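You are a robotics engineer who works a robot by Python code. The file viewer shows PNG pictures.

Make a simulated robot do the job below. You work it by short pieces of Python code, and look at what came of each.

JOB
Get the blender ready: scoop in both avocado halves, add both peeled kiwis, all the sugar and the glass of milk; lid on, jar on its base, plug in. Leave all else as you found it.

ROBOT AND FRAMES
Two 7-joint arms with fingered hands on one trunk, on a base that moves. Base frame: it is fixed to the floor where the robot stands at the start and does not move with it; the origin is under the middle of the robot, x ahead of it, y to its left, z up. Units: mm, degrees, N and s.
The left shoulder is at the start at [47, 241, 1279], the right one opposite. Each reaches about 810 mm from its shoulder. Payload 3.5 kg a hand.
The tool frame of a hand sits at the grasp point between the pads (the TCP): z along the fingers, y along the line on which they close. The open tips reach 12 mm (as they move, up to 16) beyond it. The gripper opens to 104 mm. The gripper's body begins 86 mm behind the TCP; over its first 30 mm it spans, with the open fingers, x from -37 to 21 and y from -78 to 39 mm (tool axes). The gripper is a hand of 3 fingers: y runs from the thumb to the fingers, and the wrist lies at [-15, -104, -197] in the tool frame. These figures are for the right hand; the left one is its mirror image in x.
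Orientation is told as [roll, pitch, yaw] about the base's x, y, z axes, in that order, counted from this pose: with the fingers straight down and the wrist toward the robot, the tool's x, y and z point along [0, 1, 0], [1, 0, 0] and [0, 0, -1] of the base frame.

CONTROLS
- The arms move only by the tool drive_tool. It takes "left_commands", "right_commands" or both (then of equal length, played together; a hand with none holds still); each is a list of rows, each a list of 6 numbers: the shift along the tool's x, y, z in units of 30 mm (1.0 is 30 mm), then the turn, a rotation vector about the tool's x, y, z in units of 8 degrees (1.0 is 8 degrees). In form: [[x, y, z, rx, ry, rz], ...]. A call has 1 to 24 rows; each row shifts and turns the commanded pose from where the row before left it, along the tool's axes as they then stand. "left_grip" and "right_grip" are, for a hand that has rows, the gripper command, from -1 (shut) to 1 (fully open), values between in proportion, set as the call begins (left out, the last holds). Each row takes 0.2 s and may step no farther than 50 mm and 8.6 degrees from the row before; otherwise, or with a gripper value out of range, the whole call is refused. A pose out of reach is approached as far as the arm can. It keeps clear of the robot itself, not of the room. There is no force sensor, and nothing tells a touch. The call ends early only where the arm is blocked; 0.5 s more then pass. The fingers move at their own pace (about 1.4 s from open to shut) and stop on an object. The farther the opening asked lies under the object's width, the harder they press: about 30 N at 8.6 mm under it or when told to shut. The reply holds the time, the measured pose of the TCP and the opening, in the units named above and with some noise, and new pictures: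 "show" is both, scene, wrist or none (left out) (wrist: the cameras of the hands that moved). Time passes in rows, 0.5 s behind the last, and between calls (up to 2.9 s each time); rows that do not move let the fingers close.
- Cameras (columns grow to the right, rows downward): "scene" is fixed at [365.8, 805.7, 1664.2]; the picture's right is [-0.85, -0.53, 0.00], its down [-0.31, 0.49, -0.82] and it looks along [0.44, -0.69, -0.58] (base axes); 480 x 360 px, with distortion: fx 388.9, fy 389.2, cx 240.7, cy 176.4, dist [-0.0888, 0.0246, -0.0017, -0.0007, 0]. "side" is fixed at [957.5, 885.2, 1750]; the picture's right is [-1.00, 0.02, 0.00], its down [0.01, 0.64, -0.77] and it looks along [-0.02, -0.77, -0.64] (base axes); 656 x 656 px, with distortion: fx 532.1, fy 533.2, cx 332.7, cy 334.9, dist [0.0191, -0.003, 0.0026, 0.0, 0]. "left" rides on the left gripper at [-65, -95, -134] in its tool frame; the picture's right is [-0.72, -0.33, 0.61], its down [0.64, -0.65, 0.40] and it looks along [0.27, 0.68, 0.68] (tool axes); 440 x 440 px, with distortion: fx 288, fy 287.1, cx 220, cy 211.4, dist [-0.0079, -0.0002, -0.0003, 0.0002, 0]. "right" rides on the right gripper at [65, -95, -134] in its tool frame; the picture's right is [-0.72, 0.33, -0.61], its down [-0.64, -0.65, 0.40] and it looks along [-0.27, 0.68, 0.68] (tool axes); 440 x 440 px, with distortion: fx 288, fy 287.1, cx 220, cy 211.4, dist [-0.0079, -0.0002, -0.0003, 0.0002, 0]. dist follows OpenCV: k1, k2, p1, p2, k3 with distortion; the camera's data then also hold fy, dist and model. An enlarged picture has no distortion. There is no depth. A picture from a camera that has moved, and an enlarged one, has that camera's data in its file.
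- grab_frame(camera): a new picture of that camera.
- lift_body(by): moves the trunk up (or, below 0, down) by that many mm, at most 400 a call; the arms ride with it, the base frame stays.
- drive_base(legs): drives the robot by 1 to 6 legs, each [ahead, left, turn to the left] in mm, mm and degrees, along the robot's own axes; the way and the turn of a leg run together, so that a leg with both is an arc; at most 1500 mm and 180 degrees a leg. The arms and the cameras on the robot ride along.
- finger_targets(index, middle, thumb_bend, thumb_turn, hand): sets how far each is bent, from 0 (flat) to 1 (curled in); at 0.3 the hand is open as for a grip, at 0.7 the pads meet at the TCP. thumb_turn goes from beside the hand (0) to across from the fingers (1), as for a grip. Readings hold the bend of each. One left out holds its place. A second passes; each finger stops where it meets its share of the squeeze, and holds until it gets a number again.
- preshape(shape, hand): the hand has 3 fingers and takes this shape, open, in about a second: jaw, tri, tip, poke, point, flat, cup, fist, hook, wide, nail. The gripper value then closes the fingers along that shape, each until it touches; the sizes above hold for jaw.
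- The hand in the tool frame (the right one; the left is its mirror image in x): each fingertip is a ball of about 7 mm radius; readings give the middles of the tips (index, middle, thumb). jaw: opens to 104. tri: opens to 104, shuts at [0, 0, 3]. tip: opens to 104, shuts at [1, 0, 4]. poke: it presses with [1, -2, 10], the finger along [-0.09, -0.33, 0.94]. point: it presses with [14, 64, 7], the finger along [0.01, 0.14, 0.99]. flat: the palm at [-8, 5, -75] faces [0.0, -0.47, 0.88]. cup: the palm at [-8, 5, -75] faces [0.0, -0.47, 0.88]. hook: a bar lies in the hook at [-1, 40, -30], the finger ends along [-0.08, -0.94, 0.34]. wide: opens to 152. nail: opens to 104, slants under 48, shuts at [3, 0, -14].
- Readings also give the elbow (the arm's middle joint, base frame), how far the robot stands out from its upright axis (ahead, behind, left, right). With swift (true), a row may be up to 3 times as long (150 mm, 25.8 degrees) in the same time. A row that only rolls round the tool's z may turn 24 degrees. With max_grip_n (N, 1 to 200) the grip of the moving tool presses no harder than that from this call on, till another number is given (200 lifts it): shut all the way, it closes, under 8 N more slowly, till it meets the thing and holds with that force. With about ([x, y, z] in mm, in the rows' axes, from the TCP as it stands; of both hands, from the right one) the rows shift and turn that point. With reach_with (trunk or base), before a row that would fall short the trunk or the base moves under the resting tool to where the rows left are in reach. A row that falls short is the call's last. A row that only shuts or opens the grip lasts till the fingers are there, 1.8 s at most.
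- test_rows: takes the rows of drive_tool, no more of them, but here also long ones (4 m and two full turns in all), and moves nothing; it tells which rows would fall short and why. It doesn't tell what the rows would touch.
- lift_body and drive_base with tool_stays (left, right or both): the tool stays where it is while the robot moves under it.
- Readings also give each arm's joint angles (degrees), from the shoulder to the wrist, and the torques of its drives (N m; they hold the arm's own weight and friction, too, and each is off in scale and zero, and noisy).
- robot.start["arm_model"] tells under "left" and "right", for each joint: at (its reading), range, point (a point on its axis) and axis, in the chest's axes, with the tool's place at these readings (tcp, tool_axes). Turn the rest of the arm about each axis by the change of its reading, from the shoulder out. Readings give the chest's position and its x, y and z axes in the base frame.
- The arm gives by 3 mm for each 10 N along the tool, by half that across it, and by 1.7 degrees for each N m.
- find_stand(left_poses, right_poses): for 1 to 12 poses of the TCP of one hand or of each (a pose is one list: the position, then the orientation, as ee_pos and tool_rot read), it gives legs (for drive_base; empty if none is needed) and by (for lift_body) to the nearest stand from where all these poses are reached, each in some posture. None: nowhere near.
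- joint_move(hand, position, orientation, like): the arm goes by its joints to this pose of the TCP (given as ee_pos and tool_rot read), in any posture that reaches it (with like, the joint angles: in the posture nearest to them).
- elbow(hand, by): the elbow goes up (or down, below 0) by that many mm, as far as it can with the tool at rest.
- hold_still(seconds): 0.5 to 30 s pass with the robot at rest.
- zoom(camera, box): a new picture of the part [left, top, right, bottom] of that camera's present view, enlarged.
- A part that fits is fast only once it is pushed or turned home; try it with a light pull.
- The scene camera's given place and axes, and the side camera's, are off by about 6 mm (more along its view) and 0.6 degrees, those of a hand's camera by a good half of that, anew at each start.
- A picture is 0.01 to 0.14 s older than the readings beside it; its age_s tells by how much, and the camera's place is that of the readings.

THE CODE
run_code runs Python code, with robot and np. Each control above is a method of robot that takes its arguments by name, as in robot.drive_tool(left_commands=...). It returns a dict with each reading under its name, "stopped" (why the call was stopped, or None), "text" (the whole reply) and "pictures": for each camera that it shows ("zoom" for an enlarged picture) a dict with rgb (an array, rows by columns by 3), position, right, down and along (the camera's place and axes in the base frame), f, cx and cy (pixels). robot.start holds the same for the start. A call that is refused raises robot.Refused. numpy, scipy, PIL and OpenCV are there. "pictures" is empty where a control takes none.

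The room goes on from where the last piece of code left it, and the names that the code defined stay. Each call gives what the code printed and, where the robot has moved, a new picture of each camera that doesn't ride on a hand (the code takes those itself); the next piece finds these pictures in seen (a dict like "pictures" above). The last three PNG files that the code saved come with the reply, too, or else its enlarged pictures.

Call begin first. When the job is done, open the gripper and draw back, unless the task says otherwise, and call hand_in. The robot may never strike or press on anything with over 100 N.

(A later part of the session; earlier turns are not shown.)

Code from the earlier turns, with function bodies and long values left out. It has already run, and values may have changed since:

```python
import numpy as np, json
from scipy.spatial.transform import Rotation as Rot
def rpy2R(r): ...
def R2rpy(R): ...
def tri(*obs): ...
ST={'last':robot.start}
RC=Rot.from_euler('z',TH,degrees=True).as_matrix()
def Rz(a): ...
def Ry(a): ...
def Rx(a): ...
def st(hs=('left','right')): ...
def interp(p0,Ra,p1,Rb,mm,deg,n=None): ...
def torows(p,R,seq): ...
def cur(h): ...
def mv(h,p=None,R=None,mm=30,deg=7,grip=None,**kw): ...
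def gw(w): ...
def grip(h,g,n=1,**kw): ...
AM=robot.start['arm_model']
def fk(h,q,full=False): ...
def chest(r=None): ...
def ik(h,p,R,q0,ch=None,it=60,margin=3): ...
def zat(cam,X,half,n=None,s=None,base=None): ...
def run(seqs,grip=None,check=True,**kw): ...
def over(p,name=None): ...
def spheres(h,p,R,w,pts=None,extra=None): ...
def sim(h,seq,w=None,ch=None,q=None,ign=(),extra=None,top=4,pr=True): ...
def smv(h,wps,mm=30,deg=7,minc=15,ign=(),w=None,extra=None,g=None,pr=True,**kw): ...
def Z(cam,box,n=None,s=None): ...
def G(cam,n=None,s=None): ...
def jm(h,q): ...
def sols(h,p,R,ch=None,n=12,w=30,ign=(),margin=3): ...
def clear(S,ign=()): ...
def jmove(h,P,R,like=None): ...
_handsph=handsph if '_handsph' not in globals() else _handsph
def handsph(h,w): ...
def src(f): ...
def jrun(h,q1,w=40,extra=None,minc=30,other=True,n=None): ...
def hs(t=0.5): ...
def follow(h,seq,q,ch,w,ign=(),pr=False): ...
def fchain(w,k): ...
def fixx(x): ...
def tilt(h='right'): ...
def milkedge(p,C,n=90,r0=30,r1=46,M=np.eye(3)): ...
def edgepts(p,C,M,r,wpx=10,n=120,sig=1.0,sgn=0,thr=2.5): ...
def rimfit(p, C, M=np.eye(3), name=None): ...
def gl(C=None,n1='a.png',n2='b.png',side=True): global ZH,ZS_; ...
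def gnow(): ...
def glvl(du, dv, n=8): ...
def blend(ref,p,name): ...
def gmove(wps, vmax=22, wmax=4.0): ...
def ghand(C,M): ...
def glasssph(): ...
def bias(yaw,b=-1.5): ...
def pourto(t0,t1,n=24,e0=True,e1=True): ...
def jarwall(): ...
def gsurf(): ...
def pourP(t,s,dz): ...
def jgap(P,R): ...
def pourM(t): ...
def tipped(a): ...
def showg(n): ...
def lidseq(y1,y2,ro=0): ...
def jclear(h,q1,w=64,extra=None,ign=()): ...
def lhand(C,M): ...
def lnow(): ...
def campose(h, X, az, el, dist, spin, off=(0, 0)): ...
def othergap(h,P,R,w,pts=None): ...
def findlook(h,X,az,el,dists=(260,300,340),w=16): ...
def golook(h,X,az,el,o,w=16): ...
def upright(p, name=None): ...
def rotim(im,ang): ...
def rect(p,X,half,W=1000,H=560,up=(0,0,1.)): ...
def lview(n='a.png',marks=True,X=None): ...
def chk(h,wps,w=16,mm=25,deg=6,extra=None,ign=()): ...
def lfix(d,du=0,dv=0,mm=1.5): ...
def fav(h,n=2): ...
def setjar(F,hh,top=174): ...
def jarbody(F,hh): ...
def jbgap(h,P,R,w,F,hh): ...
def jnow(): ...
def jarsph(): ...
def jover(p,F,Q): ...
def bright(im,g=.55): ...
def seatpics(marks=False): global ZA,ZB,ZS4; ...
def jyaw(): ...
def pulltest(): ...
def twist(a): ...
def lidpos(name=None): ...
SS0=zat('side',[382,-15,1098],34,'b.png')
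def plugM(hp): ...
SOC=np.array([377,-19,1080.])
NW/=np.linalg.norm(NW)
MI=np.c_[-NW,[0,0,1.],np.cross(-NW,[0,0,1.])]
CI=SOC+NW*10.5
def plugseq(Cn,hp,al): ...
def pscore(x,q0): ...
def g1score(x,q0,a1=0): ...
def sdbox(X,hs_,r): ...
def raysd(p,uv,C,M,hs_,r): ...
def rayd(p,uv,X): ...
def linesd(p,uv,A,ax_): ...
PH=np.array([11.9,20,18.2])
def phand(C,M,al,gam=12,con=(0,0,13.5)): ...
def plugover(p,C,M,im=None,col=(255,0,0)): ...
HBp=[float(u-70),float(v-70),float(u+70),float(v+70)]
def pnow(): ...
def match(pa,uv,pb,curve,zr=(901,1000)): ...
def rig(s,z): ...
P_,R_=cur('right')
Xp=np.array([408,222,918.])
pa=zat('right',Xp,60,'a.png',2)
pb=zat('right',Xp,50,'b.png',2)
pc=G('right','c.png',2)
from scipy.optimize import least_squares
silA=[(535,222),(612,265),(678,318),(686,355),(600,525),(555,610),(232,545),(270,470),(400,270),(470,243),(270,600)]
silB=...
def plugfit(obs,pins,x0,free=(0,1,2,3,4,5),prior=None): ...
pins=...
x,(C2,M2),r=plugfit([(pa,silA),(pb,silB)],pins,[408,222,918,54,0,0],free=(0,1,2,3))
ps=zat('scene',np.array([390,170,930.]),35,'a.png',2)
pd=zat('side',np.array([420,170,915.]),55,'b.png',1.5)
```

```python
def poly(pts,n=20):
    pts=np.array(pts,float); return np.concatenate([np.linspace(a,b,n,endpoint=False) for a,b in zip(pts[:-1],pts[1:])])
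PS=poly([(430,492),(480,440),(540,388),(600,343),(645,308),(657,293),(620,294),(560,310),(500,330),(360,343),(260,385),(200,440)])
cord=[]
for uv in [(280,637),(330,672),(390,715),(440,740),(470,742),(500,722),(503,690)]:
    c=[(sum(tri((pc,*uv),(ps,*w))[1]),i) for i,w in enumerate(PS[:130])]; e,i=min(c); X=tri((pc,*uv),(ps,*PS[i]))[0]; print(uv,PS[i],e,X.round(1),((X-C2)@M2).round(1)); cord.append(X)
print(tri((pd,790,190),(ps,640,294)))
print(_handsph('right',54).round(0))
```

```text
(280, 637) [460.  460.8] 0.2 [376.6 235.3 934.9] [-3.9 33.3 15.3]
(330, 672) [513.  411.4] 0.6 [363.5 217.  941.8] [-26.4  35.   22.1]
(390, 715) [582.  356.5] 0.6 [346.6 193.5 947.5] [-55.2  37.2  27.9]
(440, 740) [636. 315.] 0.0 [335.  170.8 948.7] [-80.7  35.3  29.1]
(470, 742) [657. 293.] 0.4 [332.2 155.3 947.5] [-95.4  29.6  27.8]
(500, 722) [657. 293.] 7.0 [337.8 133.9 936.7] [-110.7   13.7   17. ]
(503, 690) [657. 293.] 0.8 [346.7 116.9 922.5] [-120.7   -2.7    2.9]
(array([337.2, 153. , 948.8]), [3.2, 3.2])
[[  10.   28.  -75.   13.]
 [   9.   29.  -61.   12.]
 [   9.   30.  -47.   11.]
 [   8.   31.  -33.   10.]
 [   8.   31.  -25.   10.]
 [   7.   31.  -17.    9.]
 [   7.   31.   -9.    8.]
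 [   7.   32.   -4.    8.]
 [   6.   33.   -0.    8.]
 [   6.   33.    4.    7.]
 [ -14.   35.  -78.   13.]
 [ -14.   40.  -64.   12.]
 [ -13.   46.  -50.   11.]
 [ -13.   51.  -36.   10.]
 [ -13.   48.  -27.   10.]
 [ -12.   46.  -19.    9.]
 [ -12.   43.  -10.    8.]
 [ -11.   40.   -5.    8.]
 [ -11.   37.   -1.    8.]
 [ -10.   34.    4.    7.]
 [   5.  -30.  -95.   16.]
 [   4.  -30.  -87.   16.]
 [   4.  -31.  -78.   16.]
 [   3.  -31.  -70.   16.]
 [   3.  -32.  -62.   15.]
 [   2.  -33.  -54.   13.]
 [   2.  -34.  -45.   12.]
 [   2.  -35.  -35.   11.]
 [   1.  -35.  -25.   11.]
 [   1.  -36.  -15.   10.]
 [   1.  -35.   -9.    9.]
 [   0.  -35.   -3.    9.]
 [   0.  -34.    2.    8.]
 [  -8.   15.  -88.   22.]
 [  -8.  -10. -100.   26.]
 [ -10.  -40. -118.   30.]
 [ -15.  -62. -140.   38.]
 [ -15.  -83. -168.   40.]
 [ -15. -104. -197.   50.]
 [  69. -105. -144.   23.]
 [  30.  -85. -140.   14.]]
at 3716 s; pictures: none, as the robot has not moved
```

```python
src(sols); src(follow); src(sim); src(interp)
C2=np.array([407.1,221.4,918.2]); HP2=58.6; M2=plugM(HP2)
CORD=poly([(0,37,0),(-26,35,13),(-55,37,24),(-80,35,29),(-95,30,28),(-110,14,17),(-120,-3,3)],8)@M2.T+C2
for al in (45,50,55,60):
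  for gam in (8,12):
    P_,R_=phand(C2,M2,al,gam,(0,0,13)); S=spheres('right',P_,R_,54)
    d=np.linalg.norm(S[:,None,:3]-CORD[None],axis=2)-S[:,3:4]-3
    T=(np.array([[6,27,4],[-11,27,4],[0,-28,3]])@R_.T+P_-C2)@M2
    print(al,gam,'cord',d.min().round(1),np.unravel_index(d.argmin(),d.shape),'ctr',(S[:,2]-S[:,3]).min().round(1)-900,T.round(1).tolist(), sorted([(round(v[0]),k) for k,v in clear(S).items()])[:3])
print(MI,NW,SOC,CI)
```

```text
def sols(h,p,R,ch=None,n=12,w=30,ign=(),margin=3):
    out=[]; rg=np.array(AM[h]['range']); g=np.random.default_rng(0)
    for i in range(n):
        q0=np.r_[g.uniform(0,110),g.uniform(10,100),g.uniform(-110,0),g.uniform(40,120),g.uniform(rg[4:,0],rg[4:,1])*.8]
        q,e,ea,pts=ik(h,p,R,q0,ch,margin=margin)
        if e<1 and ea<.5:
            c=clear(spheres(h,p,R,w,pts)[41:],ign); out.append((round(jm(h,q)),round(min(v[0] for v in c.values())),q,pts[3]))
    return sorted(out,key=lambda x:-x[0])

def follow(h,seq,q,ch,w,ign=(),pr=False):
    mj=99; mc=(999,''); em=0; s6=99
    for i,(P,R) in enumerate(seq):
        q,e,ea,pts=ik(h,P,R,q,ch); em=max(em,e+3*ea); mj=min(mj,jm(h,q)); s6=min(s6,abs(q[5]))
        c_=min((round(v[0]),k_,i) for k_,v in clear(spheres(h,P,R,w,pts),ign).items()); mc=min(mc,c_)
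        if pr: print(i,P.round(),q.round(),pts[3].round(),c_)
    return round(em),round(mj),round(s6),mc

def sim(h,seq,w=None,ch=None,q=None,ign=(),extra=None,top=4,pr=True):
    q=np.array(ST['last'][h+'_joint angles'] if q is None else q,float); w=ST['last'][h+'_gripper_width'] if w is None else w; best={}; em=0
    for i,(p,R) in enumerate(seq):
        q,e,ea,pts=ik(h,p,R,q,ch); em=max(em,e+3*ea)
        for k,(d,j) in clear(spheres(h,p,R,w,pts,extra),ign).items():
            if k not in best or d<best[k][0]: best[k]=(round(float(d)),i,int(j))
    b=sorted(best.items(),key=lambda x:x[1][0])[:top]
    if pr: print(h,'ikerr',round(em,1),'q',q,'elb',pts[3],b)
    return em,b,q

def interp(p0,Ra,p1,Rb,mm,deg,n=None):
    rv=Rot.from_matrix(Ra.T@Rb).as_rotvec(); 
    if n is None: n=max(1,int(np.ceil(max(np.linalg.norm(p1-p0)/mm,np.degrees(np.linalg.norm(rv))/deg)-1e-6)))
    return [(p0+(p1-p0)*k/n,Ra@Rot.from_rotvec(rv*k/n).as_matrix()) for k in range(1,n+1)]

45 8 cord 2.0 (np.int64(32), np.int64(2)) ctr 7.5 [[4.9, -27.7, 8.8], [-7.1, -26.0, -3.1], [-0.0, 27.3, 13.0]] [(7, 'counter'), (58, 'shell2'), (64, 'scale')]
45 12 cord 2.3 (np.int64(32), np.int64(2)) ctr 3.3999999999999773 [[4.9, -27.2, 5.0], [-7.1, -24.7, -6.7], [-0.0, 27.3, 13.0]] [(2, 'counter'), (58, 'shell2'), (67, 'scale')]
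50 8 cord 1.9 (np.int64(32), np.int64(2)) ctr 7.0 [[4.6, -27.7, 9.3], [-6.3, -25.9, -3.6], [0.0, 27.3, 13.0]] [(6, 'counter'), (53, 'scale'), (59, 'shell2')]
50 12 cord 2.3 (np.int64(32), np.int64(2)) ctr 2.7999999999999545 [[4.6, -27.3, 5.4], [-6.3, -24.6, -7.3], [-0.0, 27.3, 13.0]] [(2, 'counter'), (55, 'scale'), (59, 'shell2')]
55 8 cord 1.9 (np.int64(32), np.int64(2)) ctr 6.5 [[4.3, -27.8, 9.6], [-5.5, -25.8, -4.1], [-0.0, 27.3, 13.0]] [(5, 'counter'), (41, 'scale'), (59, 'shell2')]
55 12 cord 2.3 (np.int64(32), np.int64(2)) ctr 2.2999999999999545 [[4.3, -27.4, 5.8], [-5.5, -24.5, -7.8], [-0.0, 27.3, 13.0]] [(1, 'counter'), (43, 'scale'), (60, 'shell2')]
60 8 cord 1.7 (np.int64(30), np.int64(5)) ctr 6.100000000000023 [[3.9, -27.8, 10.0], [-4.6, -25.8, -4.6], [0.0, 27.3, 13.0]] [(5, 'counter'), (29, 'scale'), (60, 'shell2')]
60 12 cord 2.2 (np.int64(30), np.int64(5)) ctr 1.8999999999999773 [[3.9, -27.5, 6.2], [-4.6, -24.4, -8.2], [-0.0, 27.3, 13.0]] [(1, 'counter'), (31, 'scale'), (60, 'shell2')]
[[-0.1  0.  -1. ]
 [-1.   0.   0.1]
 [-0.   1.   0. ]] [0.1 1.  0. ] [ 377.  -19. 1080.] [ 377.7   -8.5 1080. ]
at 3716 s; pictures: none, as the robot has not moved
```

```python
AL,GAM=50,9
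CI=SOC+NW*11.9
g2=phand(C2,M2,AL,GAM,(0,0,13)); up2=(g2[0]+[0,0,110],g2[1])
i0=phand(CI+NW*60,MI,AL,GAM,(0,0,13)); i1=phand(CI,MI,AL,GAM,(0,0,13))
seq=[up2,g2,up2]+interp(*up2,*i0,200,12)+[i1]
q,e,ea,pts=ik('right',*up2,np.array([-10,100,-78,88,-55,-48,-95.])); print(q.round(),e,ea,pts[3])
Q2=q.copy()
print(follow('right',seq,q,None,40,pr=True))
print(jclear('right',Q2,54))
print(np.array(AM['right']['range']))
print(cur('right')[0],up2[0],R2rpy(up2[1]))
```

```text
[-13. 119. -86. 100. -65. -54. -81.] 0.0023824314662406975 0.0003009625068200806 [ 182.1  235.5 1417.5]
0 [ 406.  219. 1039.] [-13. 119. -86. 100. -65. -54. -81.] [ 182.  236. 1418.] (89, 'side', 0)
1 [406. 219. 929.] [-13. 100. -80.  86. -61. -51. -90.] [ 189.  201. 1322.] (6, 'counter', 1)
2 [ 406.  219. 1039.] [-15. 119. -85. 100. -65. -55. -80.] [ 185.  240. 1416.] (89, 'side', 2)
3 [ 404.  207. 1042.] [-12. 117. -88. 102. -59. -60. -77.] [ 183.  228. 1407.] (83, 'side', 3)
4 [ 401.  196. 1045.] [ -9. 114. -91. 104. -53. -65. -74.] [ 181.  217. 1397.] (81, 'side', 4)
5 [ 399.  184. 1047.] [ -6. 112. -93. 106. -47. -70. -69.] [ 180.  209. 1388.] (85, 'side', 5)
6 [ 396.  172. 1050.] [ -3. 111. -94. 107. -41. -73. -65.] [ 178.  203. 1380.] (92, 'side', 6)
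7 [ 394.  161. 1053.] [ -1. 109. -95. 109. -35. -76. -60.] [ 177.  198. 1373.] (99, 'scale', 7)
8 [ 391.  149. 1056.] [  2. 108. -95. 111. -29. -78. -54.] [ 176.  194. 1369.] (89, 'scale', 8)
9 [ 389.  137. 1059.] [  5. 108. -95. 113. -22. -79. -49.] [ 174.  191. 1367.] (81, 'scale', 9)
10 [ 386.  126. 1062.] [  8. 108. -95. 114. -16. -79. -44.] [ 172.  189. 1368.] (77, 'scale', 10)
11 [ 384.  114. 1065.] [ 11. 109. -94. 115.  -9. -79. -38.] [ 170.  186. 1372.] (75, 'scale', 11)
12 [ 381.  102. 1068.] [ 14. 110. -93. 116.  -2. -77. -34.] [ 166.  183. 1378.] (76, 'scale', 12)
13 [ 379.   91. 1071.] [ 18. 112. -92. 116.   5. -74. -29.] [ 160.  180. 1385.] (81, 'scale', 13)
14 [ 376.   79. 1074.] [ 21. 114. -91. 115.  13. -70. -26.] [ 153.  176. 1394.] (80, 'side', 14)
15 [ 374.   67. 1076.] [ 24. 117. -90. 114.  21. -66. -23.] [ 145.  171. 1404.] (71, 'side', 15)
16 [ 371.   56. 1079.] [ 27. 119. -89. 112.  29. -62. -21.] [ 136.  166. 1413.] (62, 'side', 16)
17 [ 367.   -4. 1079.] [ 27. 121. -98. 106.  23. -51. -16.] [ 129.  161. 1418.] (2, 'side', 17)
(0, 26, 51, (2, 'side', 17))
[('lid', -19), ('spout', -12), ('jar', -8), ('base', 30)]
[[ -66.  170.]
 [ -23.  147.]
 [-147.  147.]
 [   2.  144.]
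 [-164.  164.]
 [-115.  115.]
 [-172.  172.]]
[ 410.   222.8 1018.3] [ 406.5  219.1 1038.7] [ 50.    9.  -31.4]
at 3716 s; pictures: none, as the robot has not moved
```

```python
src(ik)
def swivel(h,P,R,q,sg,n=60,step=5,w=54,pr=5):
    q,e,ea,pts=ik(h,P,R,q); cp,cR=chest(); out=[]; prev=None
    for i in range(n):
        p_,R_,pts_,axs=fk(h,q,True); J=np.r_[np.cross(axs,(p_-pts_)).T/300.,axs.T]; nv=np.linalg.svd(J)[2][-1]
        if prev is None:
            dz=(cR@(fk(h,q+nv,True)[2][3]-pts_[3]))[2]; nv*=np.sign(dz)*sg
        elif nv@prev<0: nv=-nv
        prev=nv; q,e,ea,pts=ik(h,P,R,q+nv*step); c_=min((round(v[0]),k) for k,v in clear(spheres(h,P,R,w,pts)[41:]).items())
        out.append((q.copy(),pts[3],c_))
        if i%pr==0: print(i,q.round(),pts[3].round(),round(jm(h,q)),c_,round(e,1))
    return out
qn=np.array(ST['last']['right_joint angles'],float)
o=swivel('right',*cur('right'),qn,1,n=60,pr=4)
print()
o=swivel('right',*up2,Q2,-1,n=60,pr=4)
```

```text
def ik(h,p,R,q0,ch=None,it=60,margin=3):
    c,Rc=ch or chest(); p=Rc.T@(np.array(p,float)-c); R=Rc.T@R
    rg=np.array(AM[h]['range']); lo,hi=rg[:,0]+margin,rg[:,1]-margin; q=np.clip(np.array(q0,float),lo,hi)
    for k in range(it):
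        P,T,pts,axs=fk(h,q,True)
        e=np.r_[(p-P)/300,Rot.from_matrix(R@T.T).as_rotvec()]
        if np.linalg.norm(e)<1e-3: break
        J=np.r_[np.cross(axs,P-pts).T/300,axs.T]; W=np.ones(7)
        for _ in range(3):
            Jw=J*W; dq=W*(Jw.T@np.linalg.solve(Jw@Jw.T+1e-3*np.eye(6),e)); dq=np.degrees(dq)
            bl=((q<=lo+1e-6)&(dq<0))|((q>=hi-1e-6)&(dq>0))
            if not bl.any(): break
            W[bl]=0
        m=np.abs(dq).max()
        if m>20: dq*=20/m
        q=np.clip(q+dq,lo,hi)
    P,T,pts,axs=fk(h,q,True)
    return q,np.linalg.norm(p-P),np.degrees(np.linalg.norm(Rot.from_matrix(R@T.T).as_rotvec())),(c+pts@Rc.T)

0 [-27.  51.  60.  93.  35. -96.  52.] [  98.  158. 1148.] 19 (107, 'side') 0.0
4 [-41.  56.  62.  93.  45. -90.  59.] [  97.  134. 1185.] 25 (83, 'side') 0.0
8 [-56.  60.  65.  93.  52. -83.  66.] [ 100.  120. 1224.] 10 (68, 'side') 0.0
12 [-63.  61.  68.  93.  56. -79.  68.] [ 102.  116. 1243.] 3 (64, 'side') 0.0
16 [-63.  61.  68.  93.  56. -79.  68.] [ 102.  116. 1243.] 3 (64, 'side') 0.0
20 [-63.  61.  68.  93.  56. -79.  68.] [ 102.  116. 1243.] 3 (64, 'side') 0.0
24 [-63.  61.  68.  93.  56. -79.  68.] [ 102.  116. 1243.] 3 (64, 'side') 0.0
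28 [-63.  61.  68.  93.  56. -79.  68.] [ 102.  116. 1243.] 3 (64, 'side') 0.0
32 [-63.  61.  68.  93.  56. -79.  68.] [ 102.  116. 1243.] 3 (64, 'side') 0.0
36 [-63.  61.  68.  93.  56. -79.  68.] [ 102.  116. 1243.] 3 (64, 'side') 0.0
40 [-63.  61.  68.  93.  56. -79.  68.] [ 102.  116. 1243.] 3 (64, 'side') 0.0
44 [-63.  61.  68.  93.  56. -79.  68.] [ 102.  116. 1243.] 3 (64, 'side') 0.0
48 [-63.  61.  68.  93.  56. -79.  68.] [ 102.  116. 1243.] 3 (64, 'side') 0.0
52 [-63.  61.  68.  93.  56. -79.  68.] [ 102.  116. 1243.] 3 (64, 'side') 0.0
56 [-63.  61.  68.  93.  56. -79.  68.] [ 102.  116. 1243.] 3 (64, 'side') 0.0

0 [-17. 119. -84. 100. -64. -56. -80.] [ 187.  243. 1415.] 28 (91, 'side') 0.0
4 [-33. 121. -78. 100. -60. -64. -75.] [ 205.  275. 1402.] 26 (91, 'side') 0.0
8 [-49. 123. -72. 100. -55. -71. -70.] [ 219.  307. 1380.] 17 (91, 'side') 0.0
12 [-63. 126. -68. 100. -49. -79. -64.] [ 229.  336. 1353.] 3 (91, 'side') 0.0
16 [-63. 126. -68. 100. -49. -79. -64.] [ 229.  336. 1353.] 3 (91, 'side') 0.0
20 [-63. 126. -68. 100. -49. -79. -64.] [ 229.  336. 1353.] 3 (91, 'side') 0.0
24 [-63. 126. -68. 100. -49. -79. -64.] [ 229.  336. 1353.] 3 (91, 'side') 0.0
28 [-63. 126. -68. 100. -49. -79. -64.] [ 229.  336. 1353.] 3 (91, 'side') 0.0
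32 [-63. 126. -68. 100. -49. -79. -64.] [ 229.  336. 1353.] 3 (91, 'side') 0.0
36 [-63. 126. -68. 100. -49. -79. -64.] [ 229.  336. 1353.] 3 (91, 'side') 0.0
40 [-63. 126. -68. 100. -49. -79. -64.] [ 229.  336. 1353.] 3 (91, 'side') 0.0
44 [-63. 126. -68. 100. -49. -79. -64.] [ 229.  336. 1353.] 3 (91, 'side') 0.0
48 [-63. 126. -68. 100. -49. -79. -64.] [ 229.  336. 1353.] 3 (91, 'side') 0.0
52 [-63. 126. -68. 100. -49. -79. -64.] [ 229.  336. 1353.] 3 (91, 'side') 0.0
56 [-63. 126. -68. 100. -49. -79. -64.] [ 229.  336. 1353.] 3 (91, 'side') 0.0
at 3716 s; pictures: none, as the robot has not moved
```

```python
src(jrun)
def fkC(h,q):
    cp,cR=chest(); p,R,pts,axs=fk(h,q,True); return cp+cR@p,cR@R,cp+pts@cR.T
def qcl(h,q,w=54):
    P,R,pts=fkC(h,q); return min((round(v[0]),k) for k,v in clear(spheres(h,P,R,w,pts)).items())
def jlegs(h,q0,q1,n=6,via=(0,0,0),w=54):
    P0_,R0_,_=fkC(h,q0); P1_,R1_,_=fkC(h,q1); out=[np.array(q0)]
    Rs=interp(P0_,R0_,P1_,R1_,1,1,n=n)
    for k in range(1,n):
        t=k/n; ql=q0*(1-t)+q1*t; Pt=Rs[k-1][0]+np.array(via)*np.sin(np.pi*t)
        def res(q):
            P,R,pts=fkC(h,q); c=np.array([v[0] for v in clear(spheres(h,P,R,w,pts)).values()])
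            return np.r_[(P-Pt)/5,(q-ql)/3,np.degrees(Rot.from_matrix(R.T@Rs[k-1][1]).as_rotvec())/6,np.maximum(0,70-c)/2]
        out.append(least_squares(res,ql).x)
    return out+[np.array(q1)]
JL=jlegs('right',qn,Q2,6,(-30,-10,40))
for a,b in zip(JL[:-1],JL[1:]):
    P_,R_,pts=fkC('right',b); print(b.round(),P_.round(),np.round(R2rpy(R_)),pts[3].round(),round(jm('right',b)),min(qcl('right',a*(1-t)+b*t) for t in np.linspace(0,1,9)))
```

```text
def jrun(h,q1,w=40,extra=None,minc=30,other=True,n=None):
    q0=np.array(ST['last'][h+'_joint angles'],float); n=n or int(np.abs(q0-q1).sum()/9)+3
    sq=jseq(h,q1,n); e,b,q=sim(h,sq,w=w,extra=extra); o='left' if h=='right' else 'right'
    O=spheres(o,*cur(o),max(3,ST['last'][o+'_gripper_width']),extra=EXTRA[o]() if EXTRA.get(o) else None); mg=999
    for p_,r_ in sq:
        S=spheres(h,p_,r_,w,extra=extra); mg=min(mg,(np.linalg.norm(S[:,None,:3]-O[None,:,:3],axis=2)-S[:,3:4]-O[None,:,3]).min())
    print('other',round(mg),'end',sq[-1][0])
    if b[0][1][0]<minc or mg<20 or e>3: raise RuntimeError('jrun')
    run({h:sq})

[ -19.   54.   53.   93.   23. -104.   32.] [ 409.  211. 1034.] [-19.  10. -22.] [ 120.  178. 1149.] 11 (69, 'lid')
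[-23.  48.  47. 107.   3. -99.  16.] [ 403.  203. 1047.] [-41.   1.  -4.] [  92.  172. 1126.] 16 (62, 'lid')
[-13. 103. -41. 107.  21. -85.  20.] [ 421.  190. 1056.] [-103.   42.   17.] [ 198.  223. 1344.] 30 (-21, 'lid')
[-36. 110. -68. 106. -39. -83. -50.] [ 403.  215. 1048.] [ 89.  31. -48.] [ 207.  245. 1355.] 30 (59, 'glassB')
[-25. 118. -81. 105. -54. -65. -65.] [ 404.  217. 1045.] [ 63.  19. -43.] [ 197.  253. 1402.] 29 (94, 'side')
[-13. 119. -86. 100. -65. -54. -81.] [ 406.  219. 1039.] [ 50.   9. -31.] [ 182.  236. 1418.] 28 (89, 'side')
at 3716 s; pictures: none, as the robot has not moved
```

```python
for q2 in (60,70,75,80,85,90,95,100):
    q=qn.copy(); q[1]=q2; _,_,pts,axs=fk('right',q,True); print(q2,round(np.degrees(np.arccos(axs[0]@axs[2])),1),end='; ')
print()
# current branch for the whole job?
q,e,ea,pts=ik('right',*up2,qn); print(q.round(),e,ea,pts[3]); print(follow('right',seq,q,None,40))
o=swivel('right',*up2,Q2,1,n=0)
def swivel2(h,P,R,q,j,sg,n=60,step=5,w=54,pr=4):
    q,e,ea,pts=ik(h,P,R,q); out=[]; prev=None
    for i in range(n):
        p_,R_,pts_,axs=fk(h,q,True); J=np.r_[np.cross(axs,(p_-pts_)).T/300.,axs.T]; nv=np.linalg.svd(J)[2][-1]
        if prev is None: nv*=np.sign(nv[j])*sg
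        elif nv@prev<0: nv=-nv
        prev=nv; q,e,ea,pts=ik(h,P,R,q+nv*step); c_=min((round(v[0]),k) for k,v in clear(spheres(h,P,R,w,pts)[41:]).items())
        out.append((q.copy(),pts[3],c_))
        if i%pr==0: print(i,q.round(),pts[3].round(),round(jm(h,q)),c_,round(e,1))
    return out
o=swivel2('right',*up2,Q2,0,1,n=48)
```

```text
60 30.0; 70 20.0; 75 15.0; 80 10.0; 85 5.0; 90 0.0; 95 5.0; 100 10.0; 
[-15.  24.  85. 100.  52. -75.  40.] 0.00144278256700814 0.0001830230005075309 [  10.6  209.8 1050.2]
(0, 27, 38, (-29, 'glassB', 12))
0 [ -9. 119. -88. 100. -66. -52. -82.] [ 177.  228. 1419.] 28 (91, 'side') 0.0
4 [  7. 119. -95. 100. -70. -44. -86.] [ 156.  197. 1423.] 28 (91, 'side') 0.0
8 [  23.  120. -101.  100.  -73.  -36.  -90.] [ 132.  167. 1420.] 27 (91, 'side') 0.0
12 [  39.  122. -107.  100.  -76.  -27.  -95.] [ 106.  137. 1409.] 25 (86, 'side') 0.0
16 [  55.  125. -112.  100.  -79.  -18. -101.] [  78.  110. 1389.] 22 (57, 'side') 0.0
20 [  69.  129. -114.  100.  -77.   -8. -110.] [  51.   88. 1362.] 18 (34, 'side') 0.0
24 [  75.  131. -115.  100.  -67.   -4. -124.] [  39.   80. 1347.] 16 (25, 'side') 0.0
28 [  77.  131. -115.  100.  -53.   -2. -139.] [  35.   78. 1342.] 16 (22, 'side') 0.1
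32 [  78.  132. -115.  100.  -39.   -2. -153.] [  33.   77. 1339.] 15 (21, 'side') 0.1
36 [  78.  132. -115.  100.  -25.   -2. -167.] [  32.   76. 1337.] 5 (21, 'side') 0.0
40 [  78.  132. -115.  100.  -24.   -2. -169.] [  32.   76. 1337.] 3 (20, 'side') 0.1
44 [  78.  132. -115.  100.  -24.   -2. -169.] [  32.   76. 1337.] 3 (20, 'side') 0.1
at 3716 s; pictures: none, as the robot has not moved
```

```python
import time
def pathcl(h,qs,step=8,w=54):
    m=(999,'')
    for a,b in zip(qs[:-1],qs[1:]):
        n=int(np.abs(a-b).max()/step)+2
        for t in np.linspace(0,1,n): m=min(m,qcl(h,a*(1-t)+b*t,w))
    return m
def tcplen(h,qs):
    L=0
    for a,b in zip(qs[:-1],qs[1:]):
        Ps=np.array([fk(h,a*(1-t)+b*t)[0] for t in np.linspace(0,1,6)]); L+=np.linalg.norm(np.diff(Ps,axis=0),axis=1).sum()
    return L
t0=time.time(); print(qcl('right',qn),time.time()-t0)
rg=np.array(AM['right']['range']); g=np.random.default_rng(1)
def cost(v):
    qs=[qn]+list(v)+[Q2]; c=pathcl('right',qs,14)[0]
    return -min(c,70)*4+tcplen('right',qs)*.15+sum(np.linalg.norm(a-b) for a,b in zip(qs[:-1],qs[1:]))*.2
v=np.array([qn*2/3+Q2/3,qn/3+Q2*2/3]); c=cost(v); t0=time.time(); it=0
while time.time()-t0<50:
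    it+=1; v2=np.clip(v+g.normal(0,1,v.shape)*g.choice([3,8,18])*(g.random(v.shape)<.4),rg[:,0]+15,rg[:,1]-15); c2=cost(v2)
    if c2<c: v,c=v2,c2
VIA=v; qs=[qn]+list(v)+[Q2]; print(it,c,v.round(),pathcl('right',qs,3),tcplen('right',qs))
for a,b in zip(qs[:-1],qs[1:]):
    for t in (.25,.5,.75,1):
        q=a*(1-t)+b*t; P_,R_,pts=fkC('right',q); print(q.round(),P_.round(),R_[:,2].round(1),pts[3].round(),qcl('right',q))
```

```text
(89, 'timer') 0.004808187484741211
971 -151.66697436821977 [[-20.  82.  12.  64.  21. -99.  20.]
 [-12. 105. -84.  96. -25. -87. -32.]] (69, 'back') 495.1368658232369
[-23.  58.  48.  86.  30. -98.  42.] [ 420.  213. 1007.] [-0.3 -0.2 -0.9] [ 128.  173. 1166.] (73, 'lid')
[-22.  66.  36.  78.  27. -98.  34.] [ 429.  185. 1013.] [-0.4 -0.5 -0.8] [ 152.  182. 1194.] (73, 'lid')
[-21.  74.  24.  71.  24. -99.  27.] [ 439.  143. 1043.] [-0.4 -0.7 -0.6] [ 171.  191. 1224.] (87, 'lid')
[-20.  82.  12.  64.  21. -99.  20.] [ 450.   97. 1101.] [-0.4 -0.9 -0.3] [ 186.  202. 1256.] (88, 'back')
[-18.  88. -12.  72.   9. -96.   7.] [ 480.  112. 1142.] [-0.1 -1.   0.3] [ 192.  208. 1274.] (71, 'back')
[-16.  94. -36.  80.  -2. -93.  -6.] [ 496.  137. 1158.] [ 0.3 -0.6  0.7] [ 195.  210. 1295.] (74, 'back')
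[-14.  99. -60.  88. -13. -90. -19.] [ 486.  146. 1146.] [ 0.6 -0.1  0.8] [ 194.  209. 1321.] (90, 'scale')
[-12. 105. -84.  96. -25. -87. -32.] [ 445.  117. 1122.] [0.8 0.3 0.4] [ 189.  207. 1351.] (78, 'side')
[-12. 109. -84.  97. -35. -78. -44.] [ 454.  155. 1105.] [0.8 0.5 0.2] [ 188.  213. 1368.] (90, 'side')
[-12. 112. -85.  98. -45. -70. -56.] [ 450.  188. 1084.] [ 0.7  0.7 -0.1] [ 187.  220. 1385.] (89, 'side')
[-13. 116. -85.  99. -55. -62. -69.] [ 433.  211. 1061.] [ 0.5  0.8 -0.4] [ 185.  228. 1401.] (89, 'side')
[-13. 119. -86. 100. -65. -54. -81.] [ 406.  219. 1039.] [ 0.3  0.7 -0.6] [ 182.  236. 1418.] (89, 'side')
at 3716 s; pictures: none, as the robot has not moved
```

```python
def jq(h,q,w=54,minc=40):
    c=jclear(h,q,w); print(c)
    if c[0][1]<minc: raise RuntimeError('close')
    P_,R_,_=fkC(h,q); jmove(h,P_,R_,like=q); print('  planned',np.round(q))
jq('right',(qn+VIA[0])/2)
jq('right',VIA[0])
```

```text
[('lid', 70), ('timer', 72), ('spout', 72), ('shell2', 78)]
t 3720.6 base [-290.4  457.5   56. ] chest [-279.9  475.9 1301.9] trunk [-397.0, 357.0]
right [ 429.3  185.4 1014.2] rpy [-34.7  11.6 -22.6] w 51.4 jaw q [-20.9  66.1  35.8  78.   26.7 -98.5  34. ] elb [ 150.3  182.4 1193.5]
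  planned [-22.  66.  36.  78.  27. -98.  34.]
[('lid', 74), ('timer', 76), ('spout', 76), ('shell2', 77)]
t 3722.1 base [-290.4  457.5   56.1] chest [-279.7  476.  1302.1] trunk [-397.0, 357.0]
right [ 448.    95.5 1100. ] rpy [-73.5  10.1 -23. ] w 51.4 jaw q [-19.8  81.4  12.9  63.8  20.  -99.   19.2] elb [ 184.1  201.2 1253.8]
  planned [-20.  82.  12.  64.  21. -99.  20.]
at 3722 s; pictures: scene, side
```

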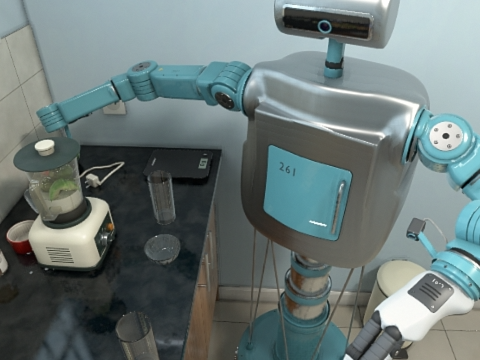

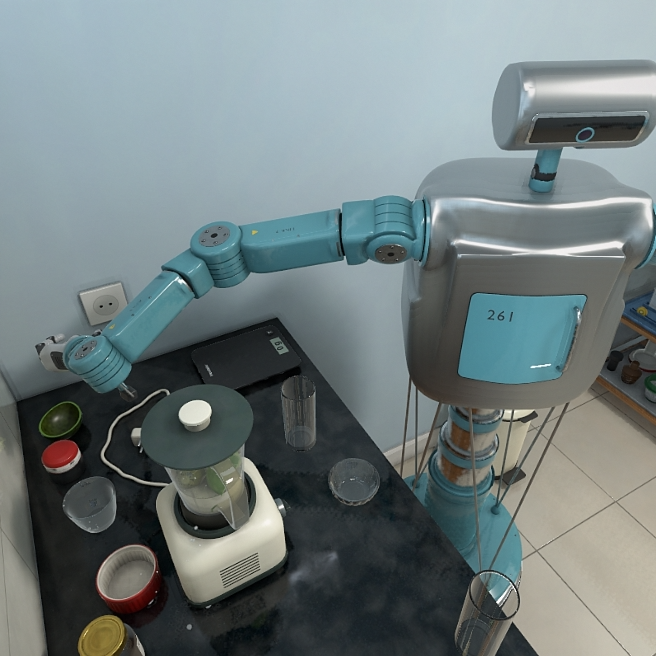

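```python
hs(.5); pA=G('right','a.png',2); sA=zat('right',SOC,45,'b.png',2)
jq('right',VIA[0]*.3+VIA[1]*.7)
jq('right',VIA[1])
```

```text
[('back', 70), ('base', 71), ('lid', 72), ('spout', 73)]
Traceback (most recent call last):
  File "code750", line 2, in <module>
    jq('right',VIA[0]*.3+VIA[1]*.7)
    ~~^^^^^^^^^^^^^^^^^^^^^^^^^^^^^
  File "code749", line 4, in jq
    P_,R_,_=fkC(h,q); jmove(h,P_,R_,like=q); print('  planned',np.round(q))
                      ~~~~~^^^^^^^^^^^^^^^^
  File "code77", line 17, in jmove
    r=upd(robot.joint_move(**a)); CMD[h]=(np.array(P,float),R); st([h]); return r
          ~~~~~~~~~~~~~~~~^^^^^
Refused: it found no way there; nothing moved
at 3726 s; pictures: scene, side, a.png, b.png
```

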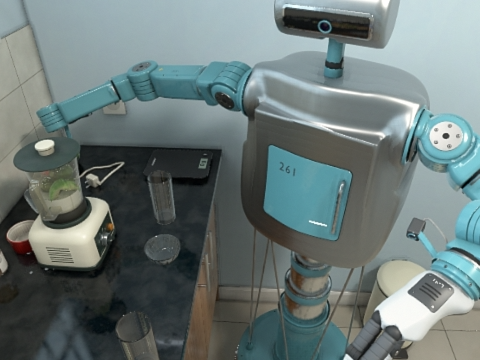

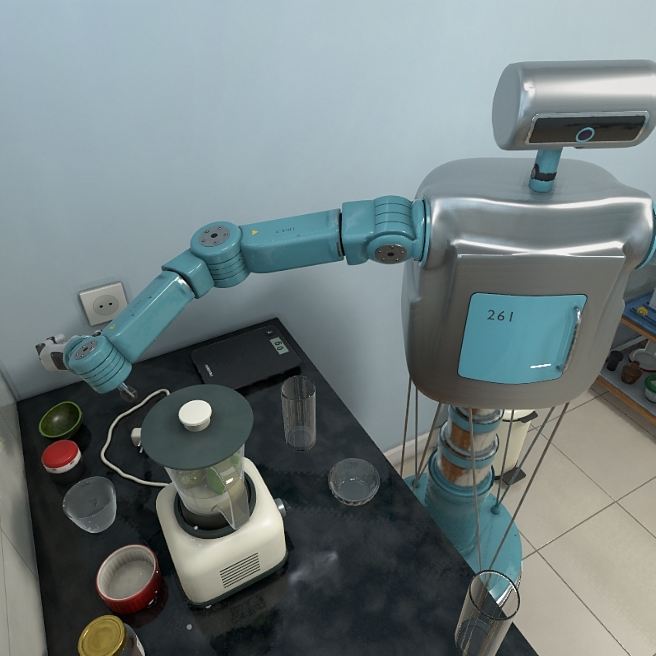

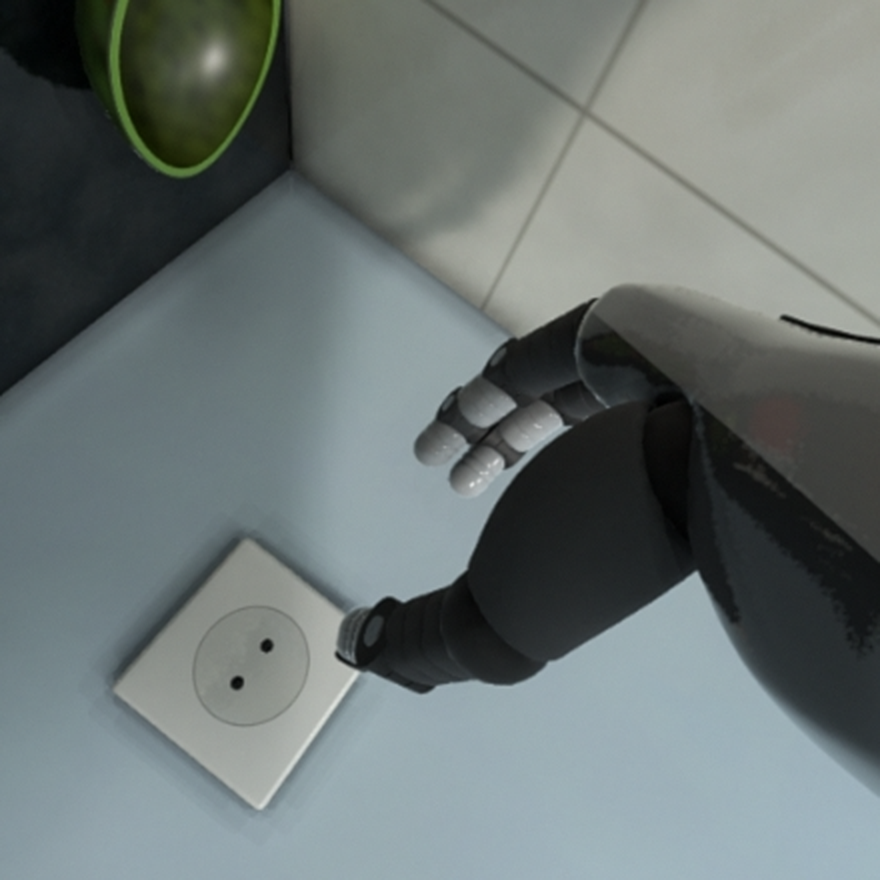

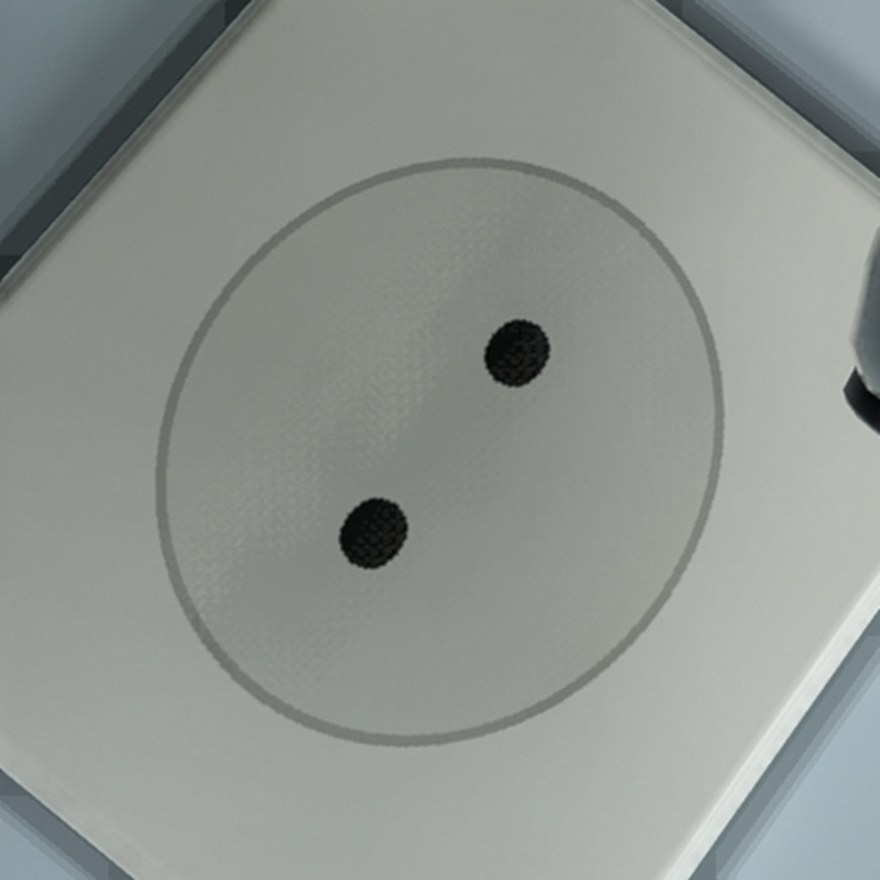

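```python
print(tri((sA,517,353),(SS0,320,385)),tri((sA,373,533),(SS0,410,361)))
for t in (1,.85,.55,.4):
    try:
        jq('right',VIA[0]*(1-t)+VIA[1]*t); print('ok',t); break
    except robot.Refused as e: print(t,e)
```

```text
(array([ 386.4,  -21.6, 1080.4]), [0.2, 0.2]) (array([ 367.5,  -20.1, 1080.4]), [0.1, 0.1])
[('back', 70), ('base', 71), ('lid', 72), ('spout', 73)]
1 it found no way there; nothing moved
[('back', 70), ('base', 71), ('lid', 72), ('spout', 73)]
0.85 it found no way there; nothing moved
[('back', 70), ('base', 71), ('lid', 72), ('spout', 73)]
0.55 it found no way there; nothing moved
[('back', 70), ('base', 72), ('lid', 72), ('spout', 73)]
0.4 it found no way there; nothing moved
at 3729 s; pictures: scene, side
```

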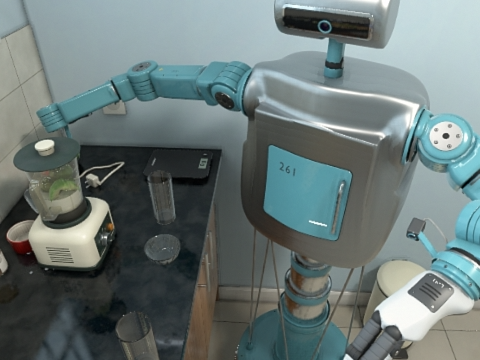

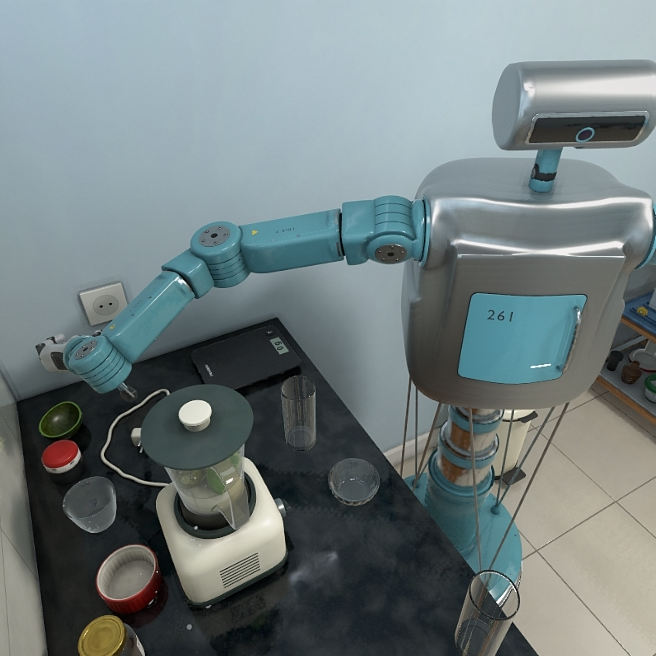

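```python
for t in (.1,.25,.5,1):
    P_,R_,_=fkC('right',VIA[0]*(1-t)+VIA[1]*t); p,R=cur('right')
    print(t,robot.test_rows(right_commands=torows(p,R,[(P_,R_)]))['text'][:500])
print(robot.test_rows(right_commands=torows(p,R,[up2]))['text'][:500])
print(R2rpy(RC@R_), np.abs(rpy2R(R2rpy(RC@R_))-RC@R_).max() if 'rpy2R' in globals() else None)
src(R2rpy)
```

```text
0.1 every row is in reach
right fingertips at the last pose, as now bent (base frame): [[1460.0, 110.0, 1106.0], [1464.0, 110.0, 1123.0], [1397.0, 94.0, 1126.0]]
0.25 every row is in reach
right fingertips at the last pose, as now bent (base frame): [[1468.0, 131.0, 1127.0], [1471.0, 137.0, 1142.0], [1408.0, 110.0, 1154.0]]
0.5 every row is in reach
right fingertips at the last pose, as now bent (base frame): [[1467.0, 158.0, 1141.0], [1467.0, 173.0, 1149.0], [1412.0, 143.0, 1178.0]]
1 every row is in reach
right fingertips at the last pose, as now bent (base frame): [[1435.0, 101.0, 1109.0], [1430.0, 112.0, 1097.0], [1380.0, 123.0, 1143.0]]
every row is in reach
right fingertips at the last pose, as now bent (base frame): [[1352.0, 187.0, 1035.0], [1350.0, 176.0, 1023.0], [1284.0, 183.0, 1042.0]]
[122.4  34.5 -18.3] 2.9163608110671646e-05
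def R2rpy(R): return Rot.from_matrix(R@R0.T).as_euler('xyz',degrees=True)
at 3733 s; pictures: scene, side
```

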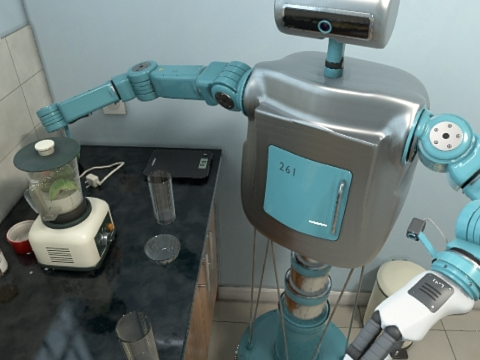

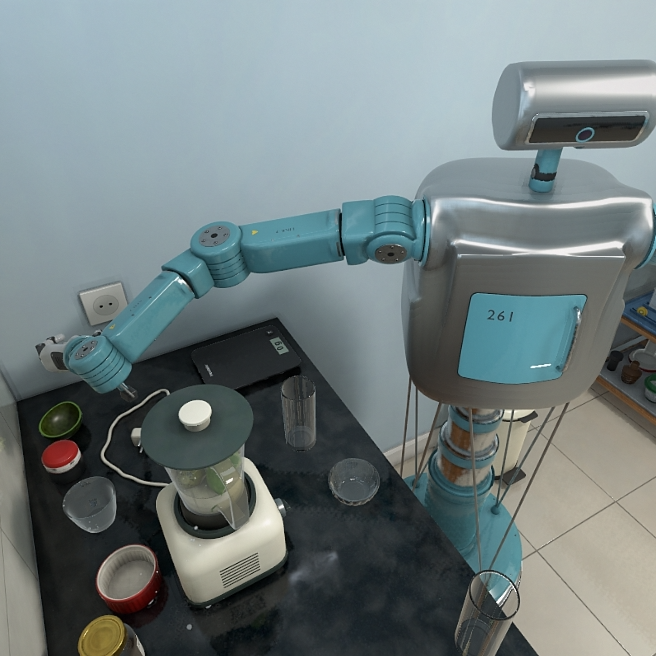

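```python
try:
    jq('right',VIA[0]*.88+VIA[1]*.12)
except robot.Refused as e:
    print(e)
    sq=[fkC('right',VIA[0]*(1-t)+VIA[1]*t)[:2] for t in np.linspace(0,.2,7)[1:]]
    run({'right':sq}); st(['right'])
```

```text
[('back', 80), ('lid', 82), ('spout', 84), ('jar', 92)]
t 3736.5 base [-290.4  457.5   56.1] chest [-280.2  476.3 1306.3] trunk [-397.0, 357.0]
right [ 464.7   99.  1122.6] rpy [-89.8  12.7 -15.6] w 51.4 jaw q [-16.3  83.4  -1.   67.3  13.7 -97.4  13.1] elb [ 186.1  204.9 1261. ]
  planned [-19.  85.   1.  68.  15. -98.  13.]
at 3736 s; pictures: scene, side
```

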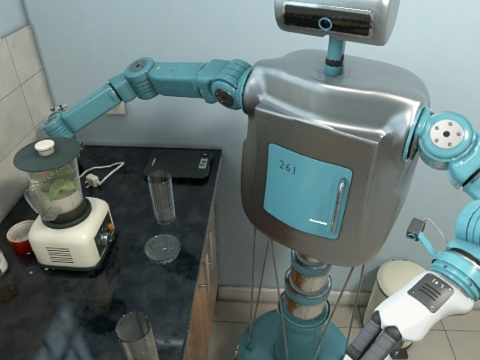

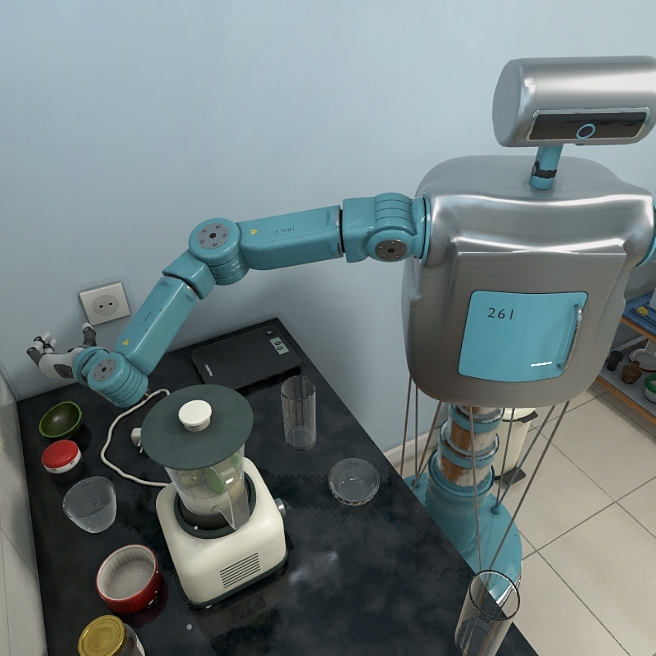

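```python
for t in (.25,.38,.5,.62,.75,.88,1):
    qq=VIA[0]*(1-t)+VIA[1]*t
    try: jq('right',qq)
    except robot.Refused as e: print(t,e); break
    if np.abs(np.array(ST['last']['right_joint angles'])-qq).max()>20: print('departs'); break
```

```text
[('lid', 72), ('back', 72), ('spout', 73), ('jar', 82)]
t 3740.5 base [-290.4  457.5   56.1] chest [-279.8  478.2 1301.5] trunk [-397.0, 357.0]
right [ 478.4  111.5 1147.8] rpy [-108.2   17.9  -10.6] w 51.4 jaw q [-25.9  90.   -6.2  72.5  12.4 -95.7   8.6] elb [ 193.7  211.  1285.9]
  planned [-18.  88. -12.  72.   9. -96.   7.]
[('lid', 70), ('back', 70), ('base', 71), ('spout', 72)]
t 3741.7 base [-290.4  457.5   56.1] chest [-280.   478.3 1301.5] trunk [-396.0, 358.0]
right [ 489.9  125.1 1152.1] rpy [-127.3   24.5   -9. ] w 51.4 jaw q [-31.8  90.2  -8.7  75.9   2.8 -94.5  -0.1] elb [ 192.8  207.  1280.1]
  planned [-17.  91. -24.  76.   3. -94.   0.]
[('base', 67), ('back', 71), ('lid', 75), ('spout', 76)]
t 3743.4 base [-290.4  457.5   56.1] chest [-282.6  476.  1307.6] trunk [-396.0, 358.0]
right [ 494.3  138.2 1158.1] rpy [-146.3   30.9  -11.4] w 51.4 jaw q [-31.   92.  -19.9  78.7  -3.1 -93.1  -6.7] elb [ 195.1  208.5 1292.4]
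  planned [-16.  94. -36.  80.  -2. -93.  -6.]
[('base', 72), ('back', 77), ('lid', 97), ('spout', 98)]
t 3745.1 base [-290.4  457.5   56. ] chest [-281.5  475.1 1314.2] trunk [-410.0, 344.0]
right [ 491.3  144.2 1160.6] rpy [-166.8   36.2  -17.6] w 51.4 jaw q [-22.3  95.8 -40.6  83.3  -6.9 -91.9 -11.8] elb [ 194.9  209.2 1313.4]
  planned [-15.  96. -47.  84.  -7. -91. -12.]
[('back', 84), ('base', 100), ('scale', 101), ('counter', 119)]
t 3746.4 base [-290.4  457.5   56. ] chest [-281.7  474.4 1319.2] trunk [-410.0, 344.0]
right [ 483.9  145.1 1158.6] rpy [168.9  39.1 -27.3] w 51.4 jaw q [-17.1  98.6 -56.8  87.3 -13.3 -89.9 -18.8] elb [ 192.1  204.8 1332.9]
  planned [-14.  99. -60.  88. -13. -90. -19.]
[('back', 96), ('scale', 99), ('side', 99), ('counter', 120)]
t 3747.5 base [-290.4  457.5   56.1] chest [-281.2  475.  1313.9] trunk [-410.0, 344.0]
right [ 465.7  132.1 1150.6] rpy [144.2  38.4 -39. ] w 51.4 jaw q [-15.5 103.7 -71.   93.  -18.6 -88.3 -24.2] elb [ 189.7  209.3 1356.9]
  planned [-13. 102. -72.  92. -19. -88. -25.]
[('side', 76), ('scale', 105), ('back', 115), ('counter', 132)]
t 3748.5 base [-290.4  457.5   56.1] chest [-281.2  474.9 1314.2] trunk [-410.0, 344.0]
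right [ 443.   115.5 1135.2] rpy [122.9  34.7 -49.3] w 51.4 jaw q [-13.4 105.1 -82.8  95.8 -24.4 -86.8 -31.2] elb [ 188.4  206.3 1362.2]
  planned [-12. 105. -84.  96. -25. -87. -32.]
at 3749 s; pictures: scene, side
```

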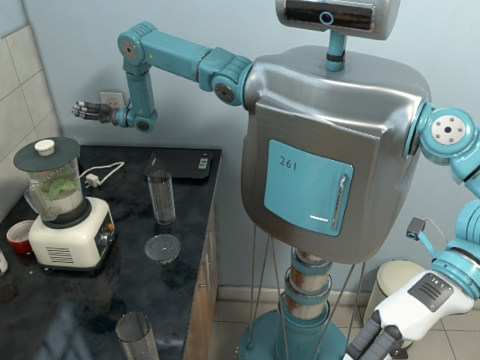

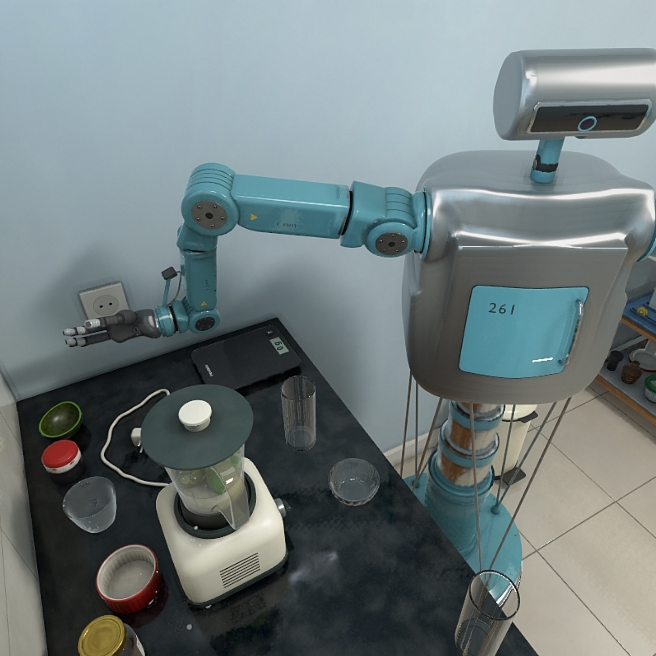

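```python
SOC=np.array([376.95,-20.85,1080.4]); CI=SOC+NW*11.9
i0=phand(CI+NW*60,MI,AL,GAM,(0,0,13)); i1=phand(CI,MI,AL,GAM,(0,0,13))
print(chk('right',[i0],w=54))
smv('right',[i0],mm=20,deg=6,minc=30); st(['right']); hs(.5)
pA=G('right','a.png',2); sB=zat('right',SOC,60,'b.png',2)
```

```text
(0, 29, 371, (61, 'side'), [8, 118, -79, 110, 29, -58, -11])
right ikerr 0.0 q [  7.8 117.7 -79.2 110.3  29.4 -57.5 -11. ] elb [ 159.9  197.7 1428.2] [('side', (61, 13, 9)), ('scale', (109, 13, 0)), ('counter', (117, 13, 13)), ('glassB', (120, 8, 38))]
t 3754.8 base [-290.4  457.5   56.1] chest [-280.5  476.1 1307.8] trunk [-401.0, 353.0]
right [ 372.3   53.8 1080.2] rpy [-129.4   81.    -2.9] w 51.6 jaw q [  7.8 118.9 -79.2 110.9  29.6 -56.8 -11. ] elb [ 160.5  200.  1426. ]
at 3756 s; pictures: scene, side, a.png, b.png
```

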